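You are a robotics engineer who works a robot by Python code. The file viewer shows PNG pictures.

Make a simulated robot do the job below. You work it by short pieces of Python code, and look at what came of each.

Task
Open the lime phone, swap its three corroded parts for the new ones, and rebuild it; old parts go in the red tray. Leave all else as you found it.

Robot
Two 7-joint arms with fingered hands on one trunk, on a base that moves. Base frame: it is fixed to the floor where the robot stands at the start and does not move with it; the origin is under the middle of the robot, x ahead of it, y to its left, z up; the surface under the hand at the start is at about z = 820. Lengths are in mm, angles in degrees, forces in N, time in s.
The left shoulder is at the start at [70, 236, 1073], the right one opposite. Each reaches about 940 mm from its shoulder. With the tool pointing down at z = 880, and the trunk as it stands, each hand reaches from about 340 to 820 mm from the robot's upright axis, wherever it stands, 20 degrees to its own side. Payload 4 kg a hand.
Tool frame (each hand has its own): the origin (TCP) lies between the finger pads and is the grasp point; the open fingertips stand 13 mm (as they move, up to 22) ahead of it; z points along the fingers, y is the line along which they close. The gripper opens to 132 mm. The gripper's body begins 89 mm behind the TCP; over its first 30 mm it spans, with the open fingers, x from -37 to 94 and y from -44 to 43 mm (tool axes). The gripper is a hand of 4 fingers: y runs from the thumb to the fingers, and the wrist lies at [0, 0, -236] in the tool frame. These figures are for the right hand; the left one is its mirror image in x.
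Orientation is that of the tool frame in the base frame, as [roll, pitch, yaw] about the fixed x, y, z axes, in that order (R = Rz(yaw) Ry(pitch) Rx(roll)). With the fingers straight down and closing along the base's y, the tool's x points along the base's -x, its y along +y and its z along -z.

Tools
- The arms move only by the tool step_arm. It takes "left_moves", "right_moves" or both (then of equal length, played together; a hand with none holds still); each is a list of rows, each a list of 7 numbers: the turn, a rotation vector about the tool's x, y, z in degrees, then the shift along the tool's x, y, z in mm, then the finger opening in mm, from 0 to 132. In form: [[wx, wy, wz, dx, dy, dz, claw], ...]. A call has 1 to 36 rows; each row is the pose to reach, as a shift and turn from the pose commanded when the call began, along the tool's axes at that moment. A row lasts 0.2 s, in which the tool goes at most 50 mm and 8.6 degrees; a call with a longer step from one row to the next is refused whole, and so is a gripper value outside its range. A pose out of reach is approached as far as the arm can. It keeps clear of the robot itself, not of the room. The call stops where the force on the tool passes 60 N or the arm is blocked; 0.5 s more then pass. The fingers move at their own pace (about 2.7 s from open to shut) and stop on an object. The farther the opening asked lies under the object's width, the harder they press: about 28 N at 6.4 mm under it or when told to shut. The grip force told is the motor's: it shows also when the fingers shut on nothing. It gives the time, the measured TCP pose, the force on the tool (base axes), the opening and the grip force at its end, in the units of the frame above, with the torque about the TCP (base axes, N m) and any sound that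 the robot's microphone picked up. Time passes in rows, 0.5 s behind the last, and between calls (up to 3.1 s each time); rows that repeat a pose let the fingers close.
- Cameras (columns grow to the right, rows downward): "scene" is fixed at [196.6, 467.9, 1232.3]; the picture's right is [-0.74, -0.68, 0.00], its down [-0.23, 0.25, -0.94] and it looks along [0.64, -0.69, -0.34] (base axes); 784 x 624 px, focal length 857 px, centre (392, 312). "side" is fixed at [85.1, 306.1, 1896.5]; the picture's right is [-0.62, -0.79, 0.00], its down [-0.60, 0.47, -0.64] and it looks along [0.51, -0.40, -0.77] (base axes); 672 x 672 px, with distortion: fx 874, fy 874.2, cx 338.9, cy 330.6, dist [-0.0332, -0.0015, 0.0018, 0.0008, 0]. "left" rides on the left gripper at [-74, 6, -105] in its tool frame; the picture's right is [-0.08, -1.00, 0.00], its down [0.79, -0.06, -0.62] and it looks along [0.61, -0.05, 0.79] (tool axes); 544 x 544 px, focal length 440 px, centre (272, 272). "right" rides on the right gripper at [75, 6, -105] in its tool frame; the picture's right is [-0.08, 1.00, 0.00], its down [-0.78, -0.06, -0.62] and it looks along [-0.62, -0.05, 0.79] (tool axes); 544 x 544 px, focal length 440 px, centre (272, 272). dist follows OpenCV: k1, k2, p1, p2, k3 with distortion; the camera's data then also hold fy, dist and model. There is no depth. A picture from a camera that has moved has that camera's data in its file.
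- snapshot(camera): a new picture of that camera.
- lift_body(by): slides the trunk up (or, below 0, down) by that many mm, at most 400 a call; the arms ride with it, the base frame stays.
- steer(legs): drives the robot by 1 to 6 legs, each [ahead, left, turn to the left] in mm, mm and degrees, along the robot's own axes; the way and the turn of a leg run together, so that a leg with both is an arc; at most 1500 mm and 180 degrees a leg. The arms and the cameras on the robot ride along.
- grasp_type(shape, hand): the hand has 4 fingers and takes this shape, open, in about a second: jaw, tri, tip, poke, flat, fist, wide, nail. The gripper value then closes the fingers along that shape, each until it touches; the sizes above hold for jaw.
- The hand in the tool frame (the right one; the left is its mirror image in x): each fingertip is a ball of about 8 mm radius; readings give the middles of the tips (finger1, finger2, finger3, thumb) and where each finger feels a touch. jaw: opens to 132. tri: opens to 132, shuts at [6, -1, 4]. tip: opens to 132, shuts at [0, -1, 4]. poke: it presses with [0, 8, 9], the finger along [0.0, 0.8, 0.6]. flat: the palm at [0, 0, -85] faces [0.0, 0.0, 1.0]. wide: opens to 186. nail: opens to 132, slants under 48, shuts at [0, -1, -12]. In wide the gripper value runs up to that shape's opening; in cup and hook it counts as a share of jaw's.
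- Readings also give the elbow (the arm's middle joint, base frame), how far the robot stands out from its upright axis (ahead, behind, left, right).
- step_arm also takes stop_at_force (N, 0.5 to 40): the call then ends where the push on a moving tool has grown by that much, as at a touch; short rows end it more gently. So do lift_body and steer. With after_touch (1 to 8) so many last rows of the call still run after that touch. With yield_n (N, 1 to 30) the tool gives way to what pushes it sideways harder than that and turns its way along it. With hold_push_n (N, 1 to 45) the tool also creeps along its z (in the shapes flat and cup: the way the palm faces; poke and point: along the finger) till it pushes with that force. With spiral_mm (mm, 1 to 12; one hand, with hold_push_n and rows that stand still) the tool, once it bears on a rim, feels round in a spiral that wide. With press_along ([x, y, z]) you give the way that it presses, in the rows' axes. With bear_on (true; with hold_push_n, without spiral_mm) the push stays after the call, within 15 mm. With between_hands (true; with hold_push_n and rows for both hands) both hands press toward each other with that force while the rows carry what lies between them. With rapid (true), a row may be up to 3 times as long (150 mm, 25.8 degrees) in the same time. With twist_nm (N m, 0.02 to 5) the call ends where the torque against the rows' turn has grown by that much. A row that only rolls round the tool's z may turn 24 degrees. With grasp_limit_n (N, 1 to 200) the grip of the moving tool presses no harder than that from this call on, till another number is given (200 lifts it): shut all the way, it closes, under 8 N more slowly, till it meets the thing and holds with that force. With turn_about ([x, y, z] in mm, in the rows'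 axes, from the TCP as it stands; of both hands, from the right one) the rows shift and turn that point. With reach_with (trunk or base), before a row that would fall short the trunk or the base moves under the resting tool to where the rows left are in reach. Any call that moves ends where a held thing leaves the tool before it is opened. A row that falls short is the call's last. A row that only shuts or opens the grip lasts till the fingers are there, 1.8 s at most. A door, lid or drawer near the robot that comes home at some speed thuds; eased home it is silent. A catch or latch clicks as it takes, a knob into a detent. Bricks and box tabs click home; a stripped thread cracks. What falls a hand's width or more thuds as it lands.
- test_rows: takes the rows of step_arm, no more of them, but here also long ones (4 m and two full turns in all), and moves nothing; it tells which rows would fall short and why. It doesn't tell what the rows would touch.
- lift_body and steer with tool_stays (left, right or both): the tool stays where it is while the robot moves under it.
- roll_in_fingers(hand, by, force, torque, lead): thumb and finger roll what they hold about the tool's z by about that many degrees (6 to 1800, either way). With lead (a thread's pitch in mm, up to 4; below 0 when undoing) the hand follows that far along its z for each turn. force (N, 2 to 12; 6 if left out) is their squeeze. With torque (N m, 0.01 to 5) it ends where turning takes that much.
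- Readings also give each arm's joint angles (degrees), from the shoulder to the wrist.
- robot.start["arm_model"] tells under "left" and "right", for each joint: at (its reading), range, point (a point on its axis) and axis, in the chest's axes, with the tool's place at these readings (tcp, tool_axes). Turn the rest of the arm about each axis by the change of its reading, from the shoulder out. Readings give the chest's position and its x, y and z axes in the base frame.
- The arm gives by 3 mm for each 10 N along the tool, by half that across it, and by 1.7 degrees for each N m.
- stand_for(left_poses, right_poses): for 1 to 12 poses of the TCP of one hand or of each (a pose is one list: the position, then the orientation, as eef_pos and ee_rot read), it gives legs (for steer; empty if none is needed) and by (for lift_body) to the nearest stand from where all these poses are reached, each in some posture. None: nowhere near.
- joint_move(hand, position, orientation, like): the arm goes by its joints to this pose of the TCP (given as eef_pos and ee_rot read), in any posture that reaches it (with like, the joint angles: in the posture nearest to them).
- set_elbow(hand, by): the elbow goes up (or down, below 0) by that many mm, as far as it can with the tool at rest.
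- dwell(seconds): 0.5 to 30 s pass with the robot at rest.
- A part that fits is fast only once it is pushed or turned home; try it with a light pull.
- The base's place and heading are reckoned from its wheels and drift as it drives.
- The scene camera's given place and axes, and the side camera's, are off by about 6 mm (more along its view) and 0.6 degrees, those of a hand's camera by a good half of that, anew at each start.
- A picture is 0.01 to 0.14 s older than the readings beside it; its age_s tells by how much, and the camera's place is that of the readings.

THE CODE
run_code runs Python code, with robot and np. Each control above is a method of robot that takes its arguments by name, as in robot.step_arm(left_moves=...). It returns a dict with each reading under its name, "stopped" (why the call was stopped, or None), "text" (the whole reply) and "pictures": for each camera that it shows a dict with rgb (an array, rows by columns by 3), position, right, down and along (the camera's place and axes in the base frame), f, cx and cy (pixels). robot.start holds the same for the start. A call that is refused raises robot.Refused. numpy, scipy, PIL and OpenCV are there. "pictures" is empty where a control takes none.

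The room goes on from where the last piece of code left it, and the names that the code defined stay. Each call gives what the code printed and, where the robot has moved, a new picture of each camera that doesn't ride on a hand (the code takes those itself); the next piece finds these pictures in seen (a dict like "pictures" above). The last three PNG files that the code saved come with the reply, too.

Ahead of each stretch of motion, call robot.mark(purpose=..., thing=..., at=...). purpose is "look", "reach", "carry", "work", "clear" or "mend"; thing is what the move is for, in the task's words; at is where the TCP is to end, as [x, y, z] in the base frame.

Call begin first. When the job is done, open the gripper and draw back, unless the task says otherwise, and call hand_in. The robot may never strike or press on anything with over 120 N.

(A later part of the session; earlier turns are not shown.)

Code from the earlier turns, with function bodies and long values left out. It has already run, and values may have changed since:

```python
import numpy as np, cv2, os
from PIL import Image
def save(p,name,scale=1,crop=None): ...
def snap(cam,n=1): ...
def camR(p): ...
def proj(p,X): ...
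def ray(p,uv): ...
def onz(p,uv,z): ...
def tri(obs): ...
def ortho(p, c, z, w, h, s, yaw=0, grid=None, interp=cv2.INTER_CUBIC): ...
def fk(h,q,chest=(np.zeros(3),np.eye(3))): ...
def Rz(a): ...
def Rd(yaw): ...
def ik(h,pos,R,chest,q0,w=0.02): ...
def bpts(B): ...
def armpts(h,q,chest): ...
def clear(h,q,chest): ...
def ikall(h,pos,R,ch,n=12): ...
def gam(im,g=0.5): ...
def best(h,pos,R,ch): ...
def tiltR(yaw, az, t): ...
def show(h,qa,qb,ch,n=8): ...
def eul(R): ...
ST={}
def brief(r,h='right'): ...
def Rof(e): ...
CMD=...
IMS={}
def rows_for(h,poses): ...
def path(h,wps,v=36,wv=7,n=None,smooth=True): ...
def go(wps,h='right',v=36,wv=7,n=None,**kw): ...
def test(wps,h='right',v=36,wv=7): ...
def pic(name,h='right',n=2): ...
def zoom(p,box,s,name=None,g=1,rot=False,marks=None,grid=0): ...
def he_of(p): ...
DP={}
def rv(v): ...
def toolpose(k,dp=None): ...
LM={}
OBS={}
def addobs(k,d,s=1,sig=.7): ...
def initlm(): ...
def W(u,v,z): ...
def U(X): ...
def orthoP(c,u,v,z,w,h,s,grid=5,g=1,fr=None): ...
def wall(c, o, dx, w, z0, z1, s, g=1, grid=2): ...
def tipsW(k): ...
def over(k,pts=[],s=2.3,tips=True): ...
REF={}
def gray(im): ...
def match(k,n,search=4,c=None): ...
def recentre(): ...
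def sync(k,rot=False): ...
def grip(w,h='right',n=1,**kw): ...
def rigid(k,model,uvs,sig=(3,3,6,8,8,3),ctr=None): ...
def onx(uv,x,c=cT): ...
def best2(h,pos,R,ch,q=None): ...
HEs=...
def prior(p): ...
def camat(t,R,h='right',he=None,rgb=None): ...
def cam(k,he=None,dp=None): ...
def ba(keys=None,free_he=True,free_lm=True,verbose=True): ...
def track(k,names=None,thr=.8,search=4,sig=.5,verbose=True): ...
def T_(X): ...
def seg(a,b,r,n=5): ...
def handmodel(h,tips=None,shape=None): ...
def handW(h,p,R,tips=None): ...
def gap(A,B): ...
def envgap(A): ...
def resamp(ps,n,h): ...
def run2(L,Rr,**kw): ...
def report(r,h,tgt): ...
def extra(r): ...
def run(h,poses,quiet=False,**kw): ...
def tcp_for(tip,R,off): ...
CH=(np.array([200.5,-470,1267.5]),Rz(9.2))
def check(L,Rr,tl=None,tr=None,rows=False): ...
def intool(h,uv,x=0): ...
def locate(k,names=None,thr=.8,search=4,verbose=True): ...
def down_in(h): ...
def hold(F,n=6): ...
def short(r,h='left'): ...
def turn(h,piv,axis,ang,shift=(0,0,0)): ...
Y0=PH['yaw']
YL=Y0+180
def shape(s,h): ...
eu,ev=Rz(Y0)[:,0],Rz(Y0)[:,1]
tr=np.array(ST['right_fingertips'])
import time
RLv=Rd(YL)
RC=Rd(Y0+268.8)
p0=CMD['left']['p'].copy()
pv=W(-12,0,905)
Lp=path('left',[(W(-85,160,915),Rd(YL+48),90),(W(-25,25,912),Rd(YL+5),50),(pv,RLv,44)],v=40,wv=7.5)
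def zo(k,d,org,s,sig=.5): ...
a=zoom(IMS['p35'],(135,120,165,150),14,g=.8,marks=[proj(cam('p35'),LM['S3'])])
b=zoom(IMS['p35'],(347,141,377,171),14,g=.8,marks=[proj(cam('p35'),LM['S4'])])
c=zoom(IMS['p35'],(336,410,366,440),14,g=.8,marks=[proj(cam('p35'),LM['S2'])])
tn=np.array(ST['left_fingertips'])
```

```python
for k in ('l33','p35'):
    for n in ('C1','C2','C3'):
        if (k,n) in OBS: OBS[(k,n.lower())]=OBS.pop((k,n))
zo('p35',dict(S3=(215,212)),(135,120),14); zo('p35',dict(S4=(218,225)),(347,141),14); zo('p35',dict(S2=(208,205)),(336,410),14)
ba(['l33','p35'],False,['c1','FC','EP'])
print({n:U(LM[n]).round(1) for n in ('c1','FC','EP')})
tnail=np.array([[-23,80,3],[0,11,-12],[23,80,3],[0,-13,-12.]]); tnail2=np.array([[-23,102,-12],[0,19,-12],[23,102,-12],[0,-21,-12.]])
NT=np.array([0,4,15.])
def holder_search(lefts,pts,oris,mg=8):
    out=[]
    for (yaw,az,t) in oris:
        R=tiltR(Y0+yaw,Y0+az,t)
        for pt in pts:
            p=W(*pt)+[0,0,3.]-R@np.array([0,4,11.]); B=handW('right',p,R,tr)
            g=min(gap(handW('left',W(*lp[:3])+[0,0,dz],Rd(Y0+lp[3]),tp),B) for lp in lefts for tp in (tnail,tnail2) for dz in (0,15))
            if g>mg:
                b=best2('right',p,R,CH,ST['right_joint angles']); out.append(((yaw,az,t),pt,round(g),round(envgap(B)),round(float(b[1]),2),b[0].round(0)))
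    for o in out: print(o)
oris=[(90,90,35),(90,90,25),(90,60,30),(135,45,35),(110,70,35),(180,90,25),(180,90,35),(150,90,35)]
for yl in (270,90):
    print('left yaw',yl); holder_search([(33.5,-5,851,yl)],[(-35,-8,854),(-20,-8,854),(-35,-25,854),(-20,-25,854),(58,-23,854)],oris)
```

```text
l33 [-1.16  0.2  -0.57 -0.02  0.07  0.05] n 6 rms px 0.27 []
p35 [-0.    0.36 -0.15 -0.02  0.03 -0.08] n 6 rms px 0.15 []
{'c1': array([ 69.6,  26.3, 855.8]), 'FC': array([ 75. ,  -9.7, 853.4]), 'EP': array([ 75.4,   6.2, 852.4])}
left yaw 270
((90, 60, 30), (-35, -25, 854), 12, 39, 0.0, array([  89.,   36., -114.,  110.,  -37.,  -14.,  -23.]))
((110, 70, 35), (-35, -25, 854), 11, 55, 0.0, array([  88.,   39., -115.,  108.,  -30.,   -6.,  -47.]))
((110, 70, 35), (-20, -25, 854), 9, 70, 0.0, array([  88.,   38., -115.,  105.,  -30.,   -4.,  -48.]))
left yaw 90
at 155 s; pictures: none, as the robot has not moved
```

```python
sync('l33'); sync('p35')
RH2=tiltR(Y0+110,Y0+70,35)
def holdpose(pt,R,up=0): return W(*pt)+[0,0,3.+up]-R@np.array([0,4,11.])
pH=holdpose((-35,-25,854),RH2,12)
RB=Rd(Y0+270)
Rp=path('right',[(W(75,-135,900),tiltR(Y0+155,Y0+90,32),0),(W(10,-150,895),tiltR(Y0+125,Y0+80,35),0),(W(-40,-100,890),tiltR(Y0+112,Y0+72,35),0),(pH,RH2,0)],v=30,wv=7)
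Lp=path('left',[(W(-5,45,900),Rd(YL+25),36),(W(20,40,895),Rd(YL+70),28),(W(33.5,15,885),RB,24),(W(33.5,-5,872),RB,22)],n=len(Rp))
print(check(Lp,Rp,rows=True))
print([round(gap(handW('left',a[0],a[1]),handW('right',b[0],b[1]))) for a,b in zip(Lp,Rp)])
```

```text
sync [-3.92  1.36 -0.39] [-0.08  0.05  0.19]
sync [ 0.22  1.17 -0.52] [ 0.06  0.23 -0.38]
rows 15 hand gap min 11 end 11 env L 75 R 52
['every row is in reach']
True
[29, 23, 33, 61, 67, 66, 75, 92, 114, 92, 76, 56, 41, 39, 11]
at 155 s; pictures: scene, side
```

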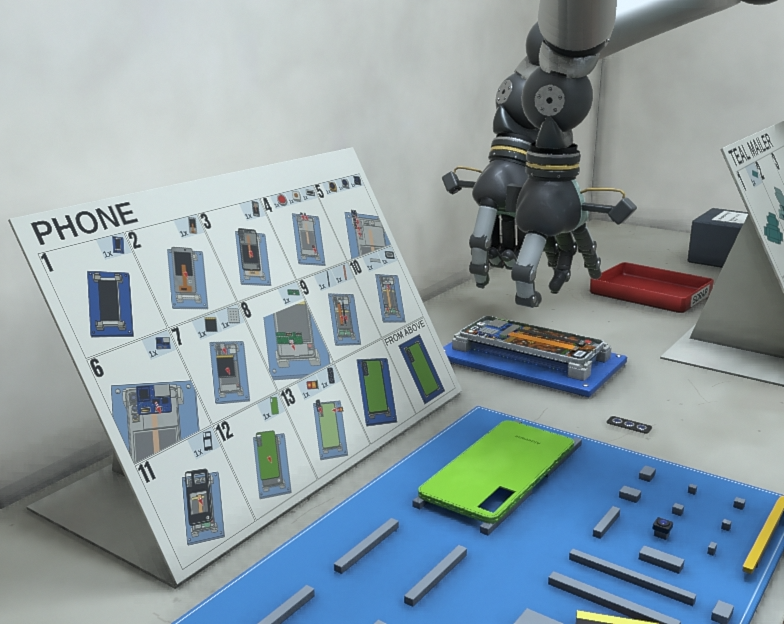

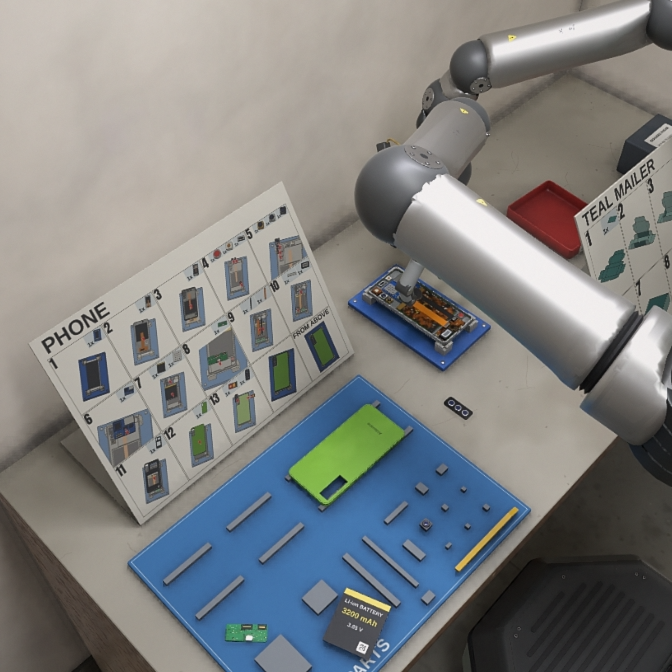

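```python
robot.mark(purpose='reach',thing='metal bracket (left); hold the phone (right)',at=[float(x) for x in W(33.5,-5,872)])
r=run2(Lp[:12],Rp[:12])
pic('l34','left',6); pic('p36','right',6)
locate('l34'); locate('p36')
Lrest,Rrest=Lp[12:],Rp[12:]
zoom(IMS['l34'],(0,0,544,544),2.3,'a.png',g=0.8,rot=True)
zoom(IMS['p36'],(0,0,544,544),2.3,'b.png',g=0.8,rot=True)
```

```text
L t 158.4 U [ 25.5  32.  890.7] err [ 1.8 -0.6 -1.4] [-0.2  0.2  0.2] F [0.1, 0.8, -0.2] M [0.0, -0.01, -0.03] w 27.0 g 0.0 q [95, 7, -110, 73, -72, 10, 142] clr 82
R t 158.4 U [-38.6 -84.3 890.5] err [ 0.  -0.9  3. ] [ 0.2  0.1 -0.5] F [-0.2, 0.4, 0.2] M [0.01, -0.02, 0.03] w 0.1 g 0.0 q [82, 51, -102, 112, -40, -3, -54] clr 43
l34 
no obs
no obs
  tool U [ 24.54  32.15 892.16] rot err [-0.06  0.18  0.12]
p36 
no obs
no obs
  tool U [-38.02 -84.07 889.71] rot err [ 0.14  0.07 -0.38]
at 158 s; pictures: scene, side, a.png, b.png
```

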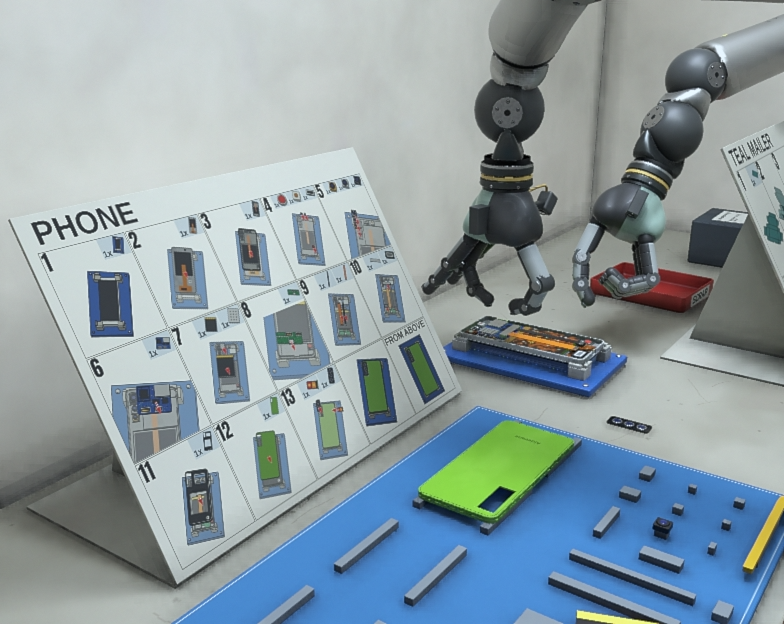

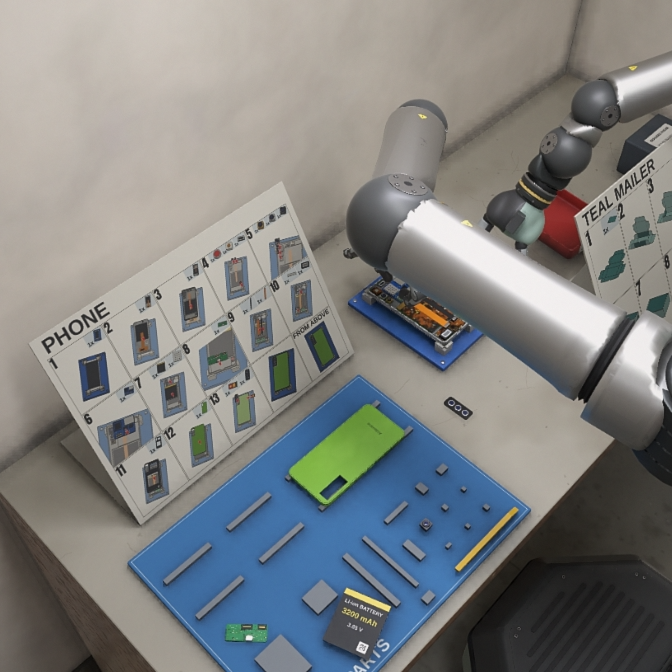

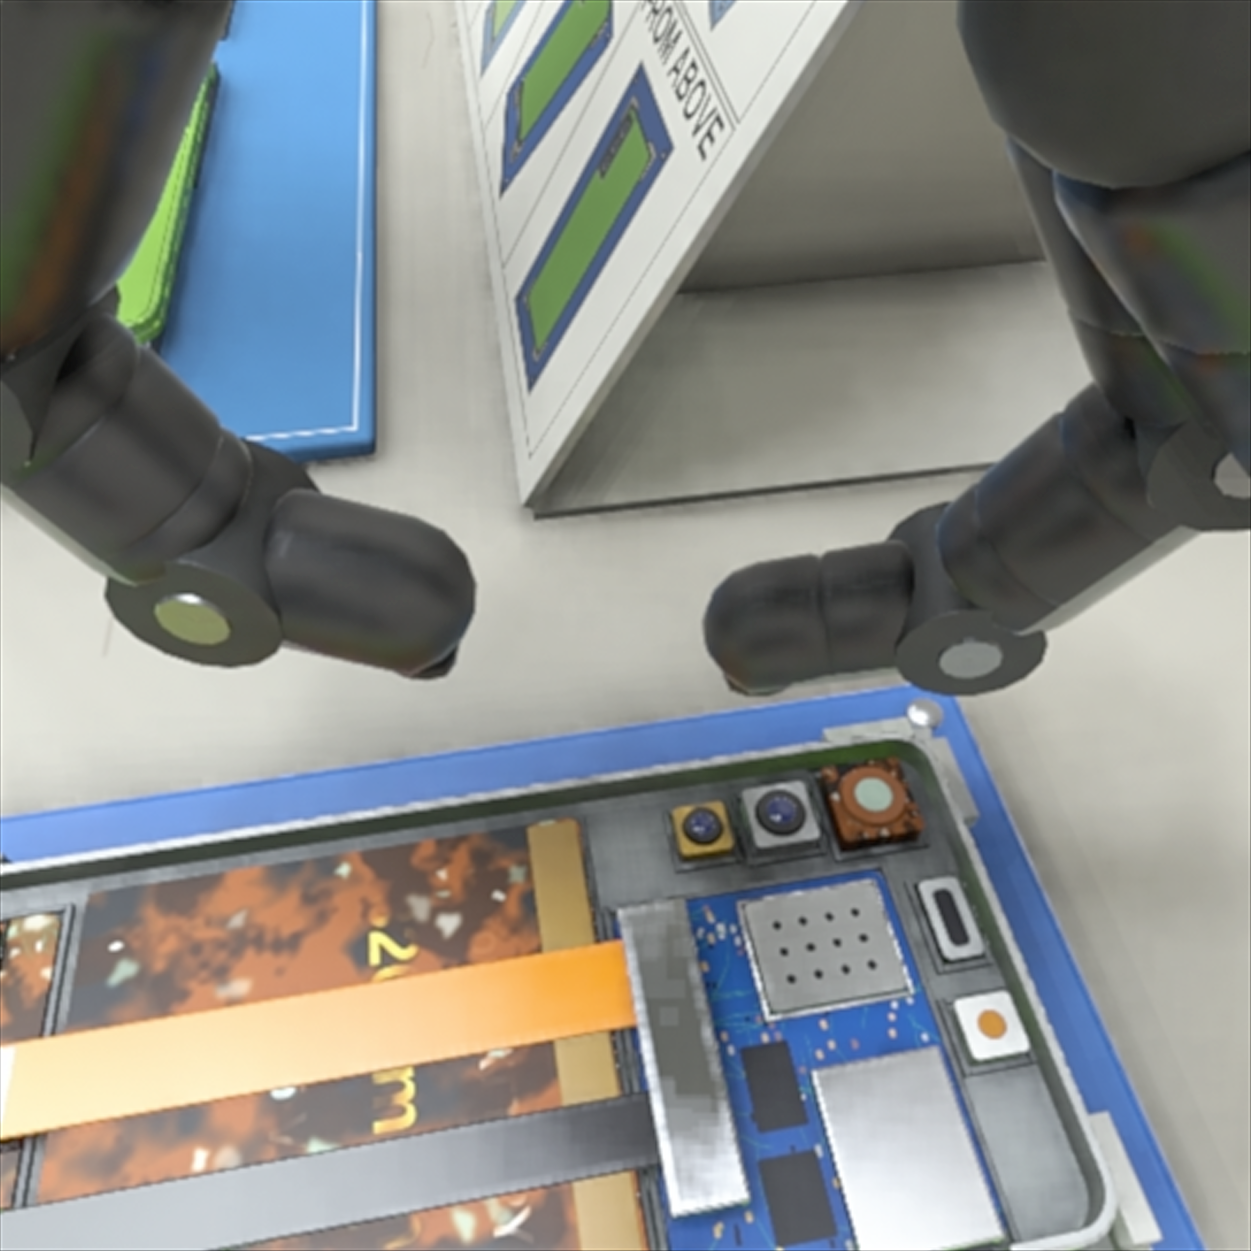

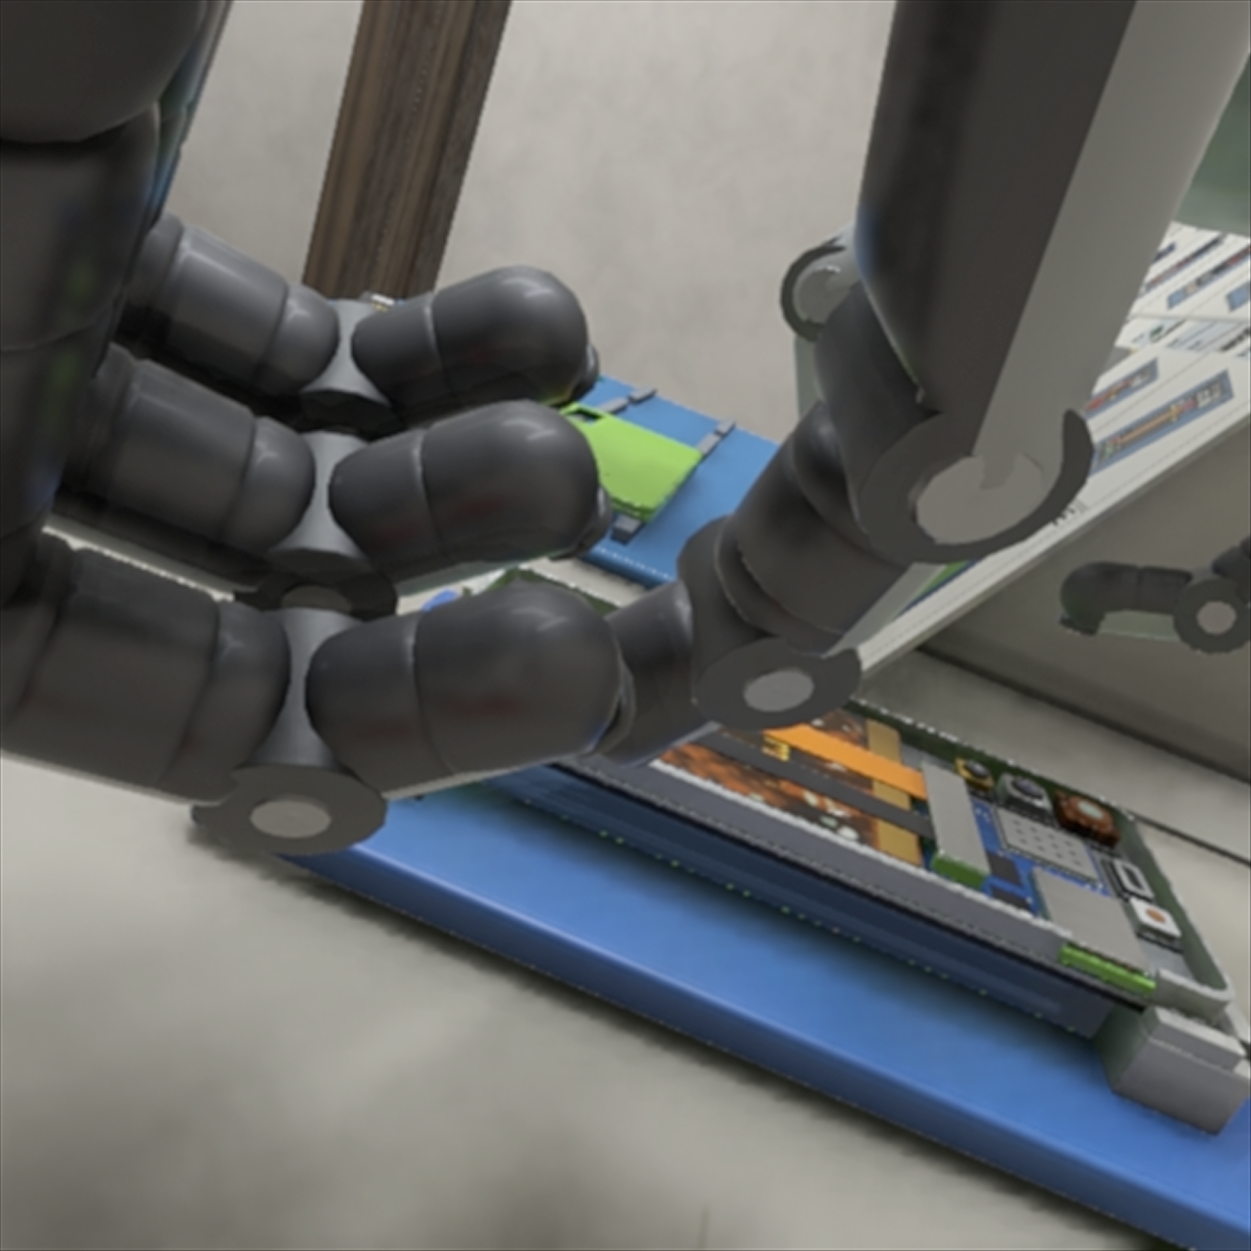

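```python
zoom(IMS['l34'],(100,125,290,250),7.5,'a.png',g=.8,grid=10)
zoom(IMS['l34'],(100,0,290,125),7.5,'b.png',g=.8,grid=10)
zoom(IMS['p36'],(0,100,190,230),7.5,'c.png',g=.7,grid=10)
```

```text
at 158 s; pictures: a.png, b.png, c.png
```

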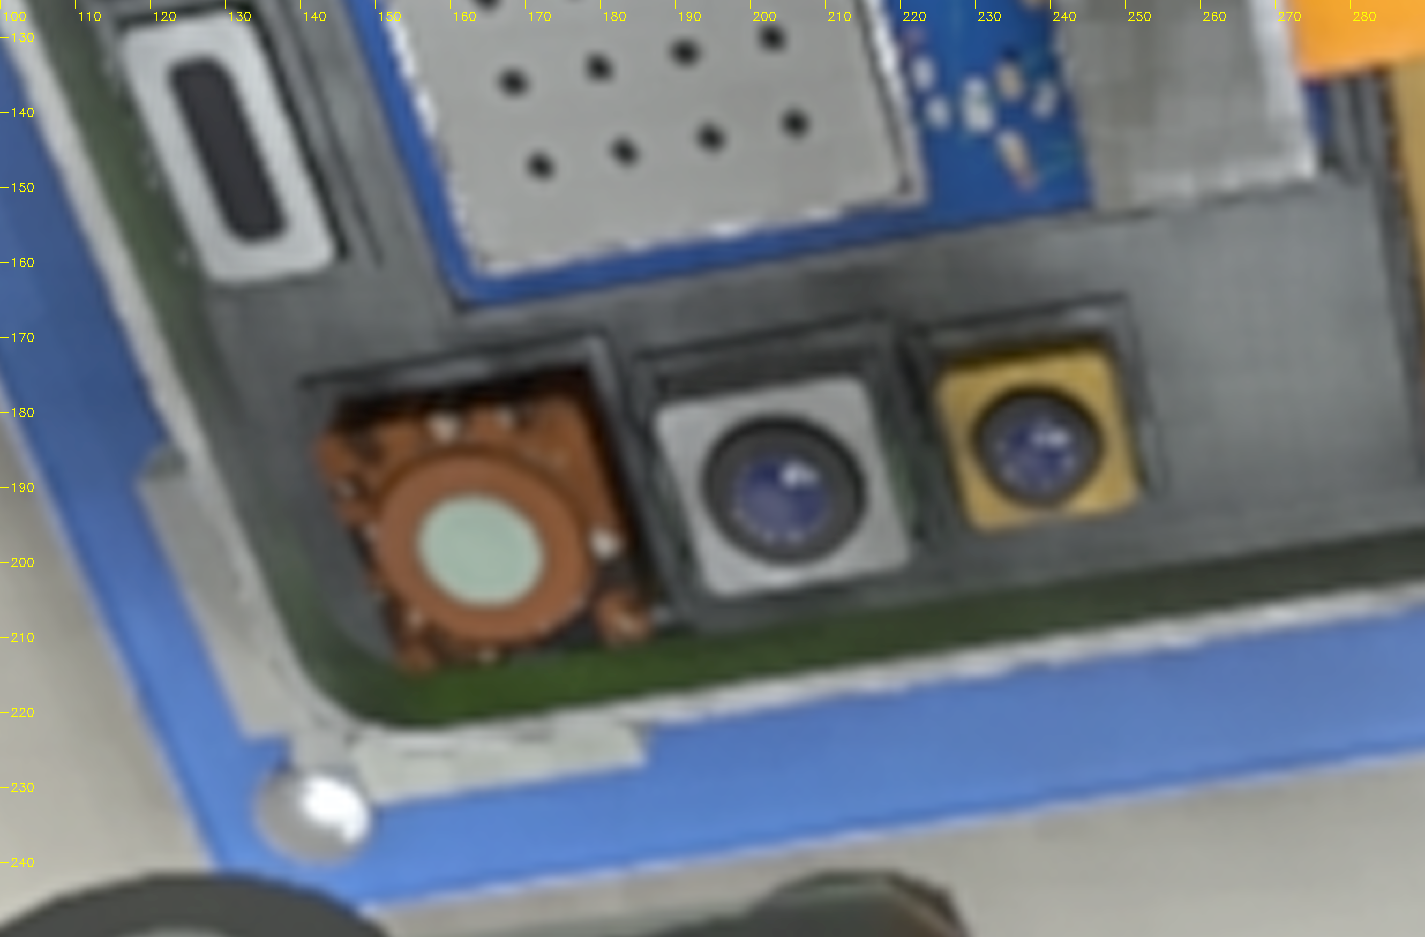

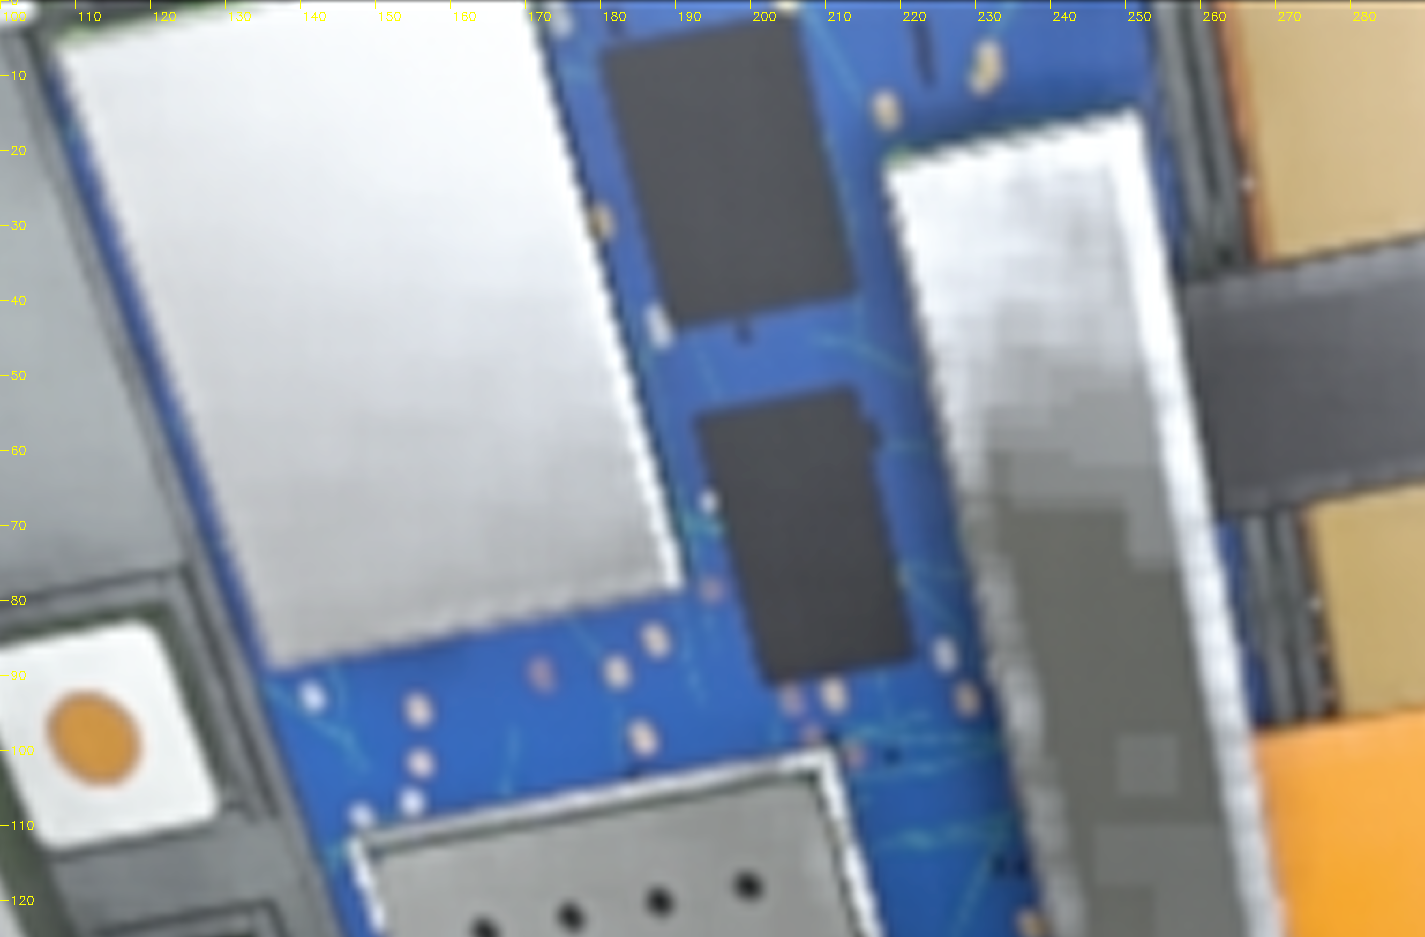

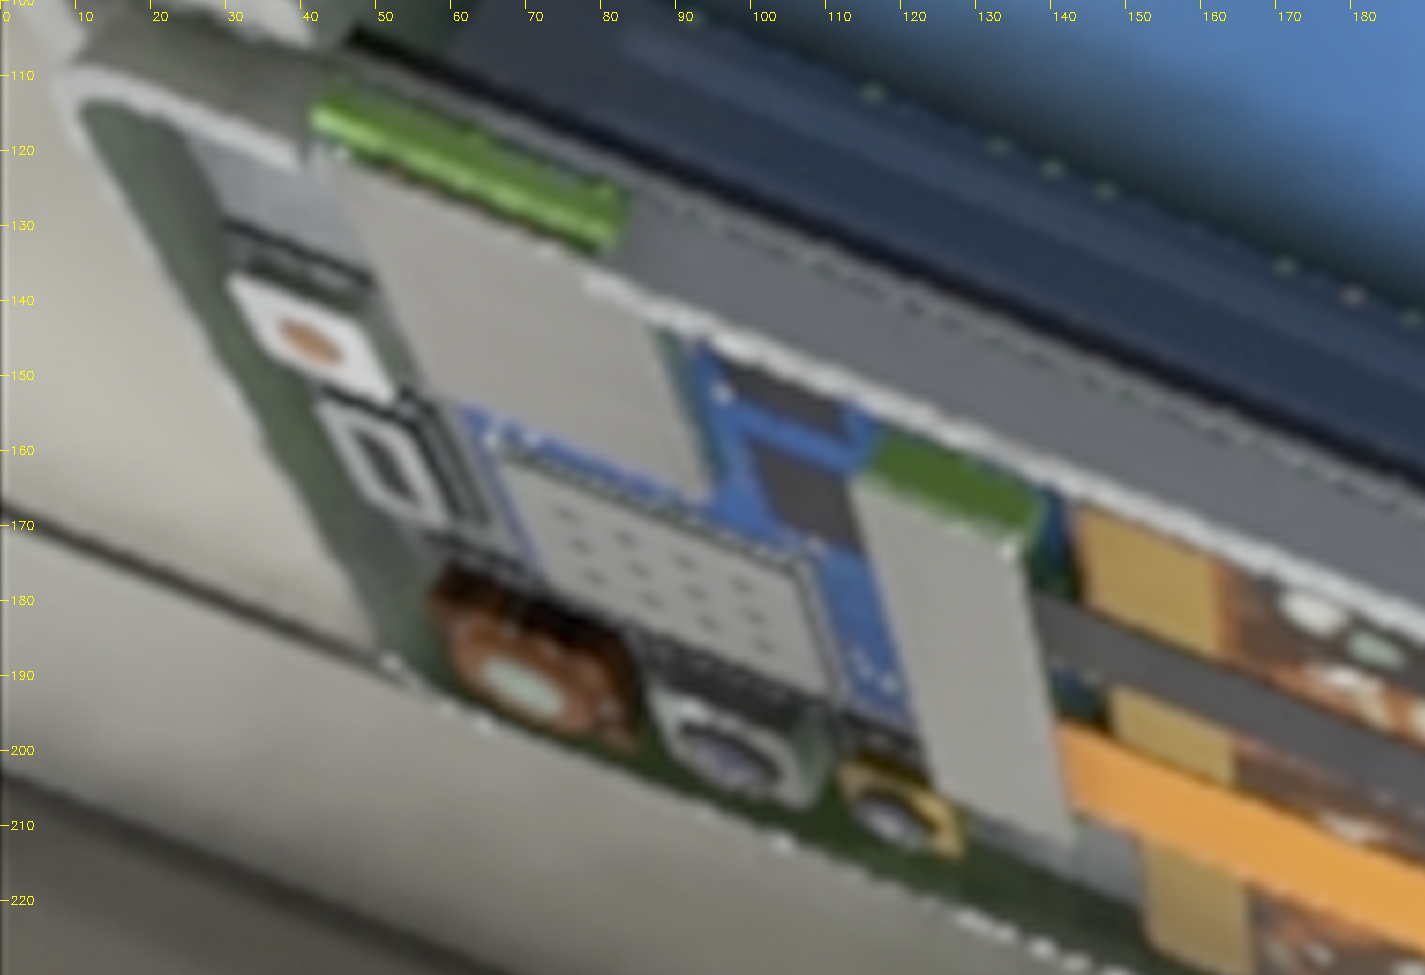

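```python
zo('l33',dict(Hnr=(734,407),Hnl=(859,415),Hfr=(721,542),Hfl=(842,549),P1=(561,566),K1=(1112,610)),(170,245),7.5,.35)
zo('l33',dict(Bnr=(309,121),Bfr=(309,250),Bnl=(992,166),Bfl=(972,300),SC=(535,402)),(170,245),7.5,.8)
zo('l34',dict(Hfl=(540,165),Hnl=(795,124),c1=(481,549),EP=(227,150),K1=(604,543)),(100,125),7.5,.35)
zo('l34',dict(S3=(315,812),Bnl=(1316,177),Bfl=(1095,213),c2=(783,495),c3=(1038,450)),(100,125),7.5,.8)
zo('l34',dict(Hnr=(748,886),Hfr=(484,931),FC=(94,738),P1=(312,696)),(100,0),7.5,.35)
zo('l34',dict(Bnr=(1140,114),Bfr=(884,162),SC=(682,588)),(100,0),7.5,.8)
zo('p36',dict(Hfr=(566,514),Hnr=(745,587),Hfl=(594,578),Hnl=(763,645),c1=(524,688),FC=(311,340),EP=(386,465),P1=(492,440)),(0,100),7.5,.35)
zo('p36',dict(Bnr=(1018,548),Bfr=(848,480),Bnl=(1072,845),Bfl=(935,795),SC=(706,505)),(0,100),7.5,.8)
PN=['c1','FC','EP','Hnr','Hnl','Hfr','Hfl','P1','K1','Bnr','Bfr','Bnl','Bfl','SC','c2','c3']
ba(['l33','p35','l34','p36'],False,PN)
for n in PN: print(n,U(LM[n]).round(1))
def sweep(ks,u,v,hs=3,z0=848,z1=858,s=6):
    zs=np.arange(z0,z1,.1); sc_=[]
    for z in zs:
        I=[cv2.GaussianBlur(ortho(cam(k),W(u,v,0),z,2*hs,2*hs,s,Y0).astype(np.float32),(0,0),1.5) for k in ks]
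        I=[(a-a.mean((0,1))) for a in I]; I=[a/np.sqrt((a**2).sum()+1e-6) for a in I]
        sc_.append(np.mean([(I[i]*I[j]).sum() for i in range(len(I)) for j in range(i)]))
    i=int(np.argmax(sc_)); return round(zs[i],1),round(float(sc_[i]),2)
for nm,u,v,hs in [('batt',2,20,5),('batt',-8,17,4),('batt',-42,20,5),('batt',-6,-6,3.5),('batt',-28,-6,3.5),('board',57,-7,3),('board',41,8,2),('subb',-58,22,2.5),('lens',69.6,26.3,3),('c2',55,26,6),('c3',42,26,4)]:
    print(nm,u,v,sweep(['l33','l34'],u,v,hs))
a=orthoP(cam('l33'),15,0,853.5,84,140,8,grid=10,g=.8); b=orthoP(cam('l34'),15,0,853.5,84,140,8,grid=10,g=.8)
Image.fromarray(np.hstack([a,b])).save('a.png')
```

```text
l33 [-1.62  0.17 -0.43 -0.01  0.03  0.03] n 19 rms px 0.40 []
l34 [ 2.33 -0.4  -0.27 -0.01 -0.02 -0.01] n 17 rms px 1.49 [('P1', 6.1)]
p35 [-0.01  0.36 -0.15 -0.02  0.03 -0.07] n 6 rms px 0.24 []
p36 [ 0.2   0.08  0.4   0.02 -0.   -0.03] n 13 rms px 0.35 []
c1 [ 69.3  26.4 855.7]
FC [ 75.   -9.6 853.3]
EP [ 75.4   6.4 852.3]
Hnr [ 49.3   1.4 852.8]
Hnl [ 49.4   9.4 852.7]
Hfr [ 61.4   1.3 852.7]
Hfl [ 61.3   9.3 852.8]
P1 [ 62.9  -9.5 854.6]
K1 [ 63.6  27.6 854.5]
Bnr [ 26.4 -25.  855.6]
Bfr [ 36.3 -25.2 855.6]
Bnl [ 26.4  14.8 855.5]
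Bfl [ 36.4  14.7 855.9]
SC [ 48.5 -11.4 854.2]
c2 [ 54.3  26.4 854.8]
c3 [ 41.7  26.3 854.2]
batt 2 20 (np.float64(854.2), 0.98)
batt -8 17 (np.float64(854.1), 0.98)
batt -42 20 (np.float64(854.0), 0.98)
batt -6 -6 (np.float64(854.2), 0.99)
batt -28 -6 (np.float64(854.1), 0.99)
board 57 -7 (np.float64(851.4), 0.73)
board 41 8 (np.float64(853.6), 0.51)
subb -58 22 (np.float64(851.4), 0.98)
lens 69.6 26.3 (np.float64(856.0), 0.99)
c2 55 26 (np.float64(854.5), 0.9)
c3 42 26 (np.float64(853.9), 0.87)
at 158 s; pictures: a.png
```

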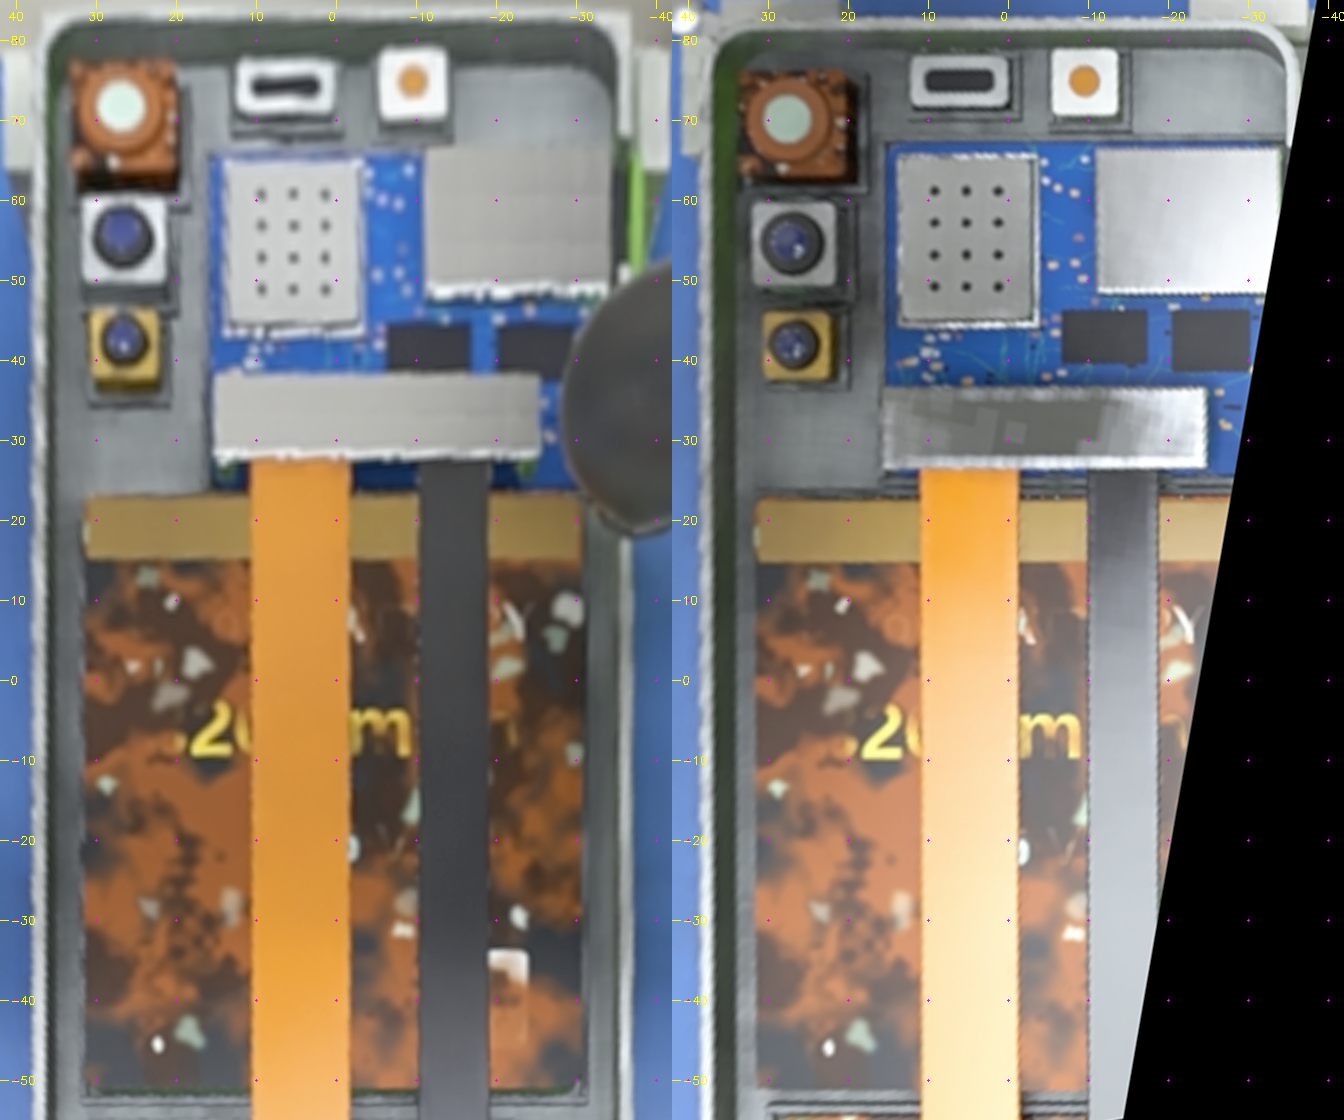

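```python
OBS.pop(('p36','P1'))
t0=time.time(); he_old={h:v.copy() for h,v in HEs.items()}
s=ba(None,True,True,verbose=False); print(time.time()-t0, he_old, HEs)
for k in ('l33','l34','p35','p36'): print(k,DP[k],U(toolpose(k)[0]))
print({n:U(LM[n]).round(1).tolist() for n in PN+['S1','S2','S3','S4']})
```

```text
6.994229078292847 {'right': array([-0.41, -0.5 ,  0.09,  0.05, -0.1 ,  0.04]), 'left': array([-0.82,  1.76, -1.63, -0.31,  0.05,  0.09])} {'right': array([-0.48, -0.56,  0.15,  0.05, -0.07,  0.02]), 'left': array([-1.11,  2.13, -1.56, -0.3 ,  0.05,  0.06])}
l33 [-1.42  0.29 -0.48  0.01  0.04  0.05] [-15.91   2.08 904.69]
l34 [ 1.91 -0.32 -0.08 -0.01 -0.02  0.02] [ 26.37  31.54 892.08]
p35 [-0.13  0.16 -0.1  -0.02  0.03 -0.05] [ 94.04 -45.55 903.47]
p36 [ 0.06  0.14  0.34  0.01 -0.01 -0.04] [-37.94 -83.94 890.05]
{'c1': [69.1, 26.3, 855.6], 'FC': [74.8, -9.7, 853.3], 'EP': [75.2, 6.2, 852.3], 'Hnr': [49.1, 1.2, 852.7], 'Hnl': [49.2, 9.3, 852.7], 'Hfr': [61.2, 1.2, 852.7], 'Hfl': [61.2, 9.2, 852.8], 'P1': [65.7, -9.3, 851.2], 'K1': [63.5, 27.5, 854.5], 'Bnr': [26.2, -25.2, 855.6], 'Bfr': [36.1, -25.3, 855.6], 'Bnl': [26.3, 14.7, 855.5], 'Bfl': [36.3, 14.6, 855.9], 'SC': [48.3, -11.5, 854.2], 'c2': [54.1, 26.3, 854.8], 'c3': [41.5, 26.2, 854.2], 'S1': [-93.1, 52.1, 833.1], 'S2': [-93.2, -52.6, 833.0], 'S3': [92.8, 52.4, 833.2], 'S4': [92.8, -52.6, 833.1]}
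at 158 s; pictures: none, as the robot has not moved
```

```python
def addlm(n,u,v,z,ref,hs,others=()):
    LM[n]=W(u,v,z); REF[n]=(ref,hs); OBS[(ref,n)]=(proj(cam(ref),LM[n]),.3)
    for k in others: track(k,[n],.7,2)
addlm('SH',55.2,5.2,852.75,'l34',9.5,['l33','p36'])
REF['FC']=('l34',3.8); REF['EP']=('l34',3.2); REF['c1']=('l34',3.6)
addlm('BA',2,21,854.1,'l34',6,['l33','p36']); addlm('BB',-43,21,854.05,'l34',6,['l33']); addlm('BC',-6,-6,854.1,'l34',3.6,['l33','p36'])
addlm('BD',6,-25,854.1,'l33',5,['p36']); addlm('BE',-33,-25,854.1,'l33',5.5); addlm('BF',-25,22,854.1,'l34',7,['l33'])
addlm('CHP',42.5,-12,851.8,'l34',4.5,['p36'])
sync('l34'); sync('p36')
pH=holdpose((-35,-25,854.1),RH2,5)
pB=W(32.2,-5.3,863)
Rp=path('right',[(pH+[0,0,8]-12*ev,RH2,0),(pH,RH2,0)],n=6)
Lp=path('left',[(W(32,5,880),RB,14),(pB,RB,9)],n=6)
if check(Lp,Rp,rows=True):
    r=run2(Lp,Rp)
pic('l35','left',4); pic('p37','right',4)
locate('l35'); locate('p37')
zoom(IMS['l35'],(0,0,544,544),2.3,'a.png',g=0.8,rot=True)
zoom(IMS['p37'],(0,0,544,544),2.3,'b.png',g=0.8,rot=True)
```

```text
l33 SH(0.1,0.1)0.75
p36 
l33 BA(0.1,0.1)0.97
p36 
l33 BB(0.1,0.1)0.98
l33 BC(0.1,0.0)0.98
p36 BC(0.0,-0.5)0.85
p36 BD(-0.0,-0.5)0.96
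l33 BF(0.1,0.0)0.98
p36 
sync [ 2.69 -0.92 -0.07] [-0.06  0.17  0.14]
sync [ 0.61 -0.42  2.54] [ 0.15  0.06 -0.41]
rows 6 hand gap min 12 end 12 env L 79 R 53
['every row is in reach']
L t 160.1 U [ 29.   -5.8 862.7] err [-3.1 -1.  -0.3] [ 0.2  0.  -0.2] F [-0.5, 0.1, 0.3] M [0.01, 0.02, 0.01] w 10.4 g 0.9 q [90, 0, -109, 64, -72, 8, 154] clr 105
R t 160.1 U [-33.8 -31.2 871.5] err [-0.1 -1.3 -1.1] [-0.   0.2 -0.5] F [0.2, 0.2, -0.5] M [0.0, -0.01, 0.01] w 0.1 g 0.1 q [79, 42, -101, 109, -39, -9, -50] clr 35
l35 FC(-0.4,-0.3)0.95 BC(-0.1,-0.4)0.97 BD(-0.1,-0.4)0.97 CHP(-0.1,-0.5)0.88
l35 [ 0.15  0.26  0.24 -0.    0.01 -0.04] n 4 rms px 0.35 []
  tool U [ 30.    -6.07 863.8 ] rot err [ 0.11  0.09 -0.17]
p37 c1(2.1,2.4)0.92 BC(1.1,1.7)0.93 BD(1.2,1.4)0.96
p37 [-0.77 -0.14 -0.71 -0.03  0.04 -0.01] n 3 rms px 0.11 []
  tool U [-34.36 -30.81 870.52] rot err [-0.04  0.13 -0.35]
at 160 s; pictures: scene, side, a.png, b.png
```

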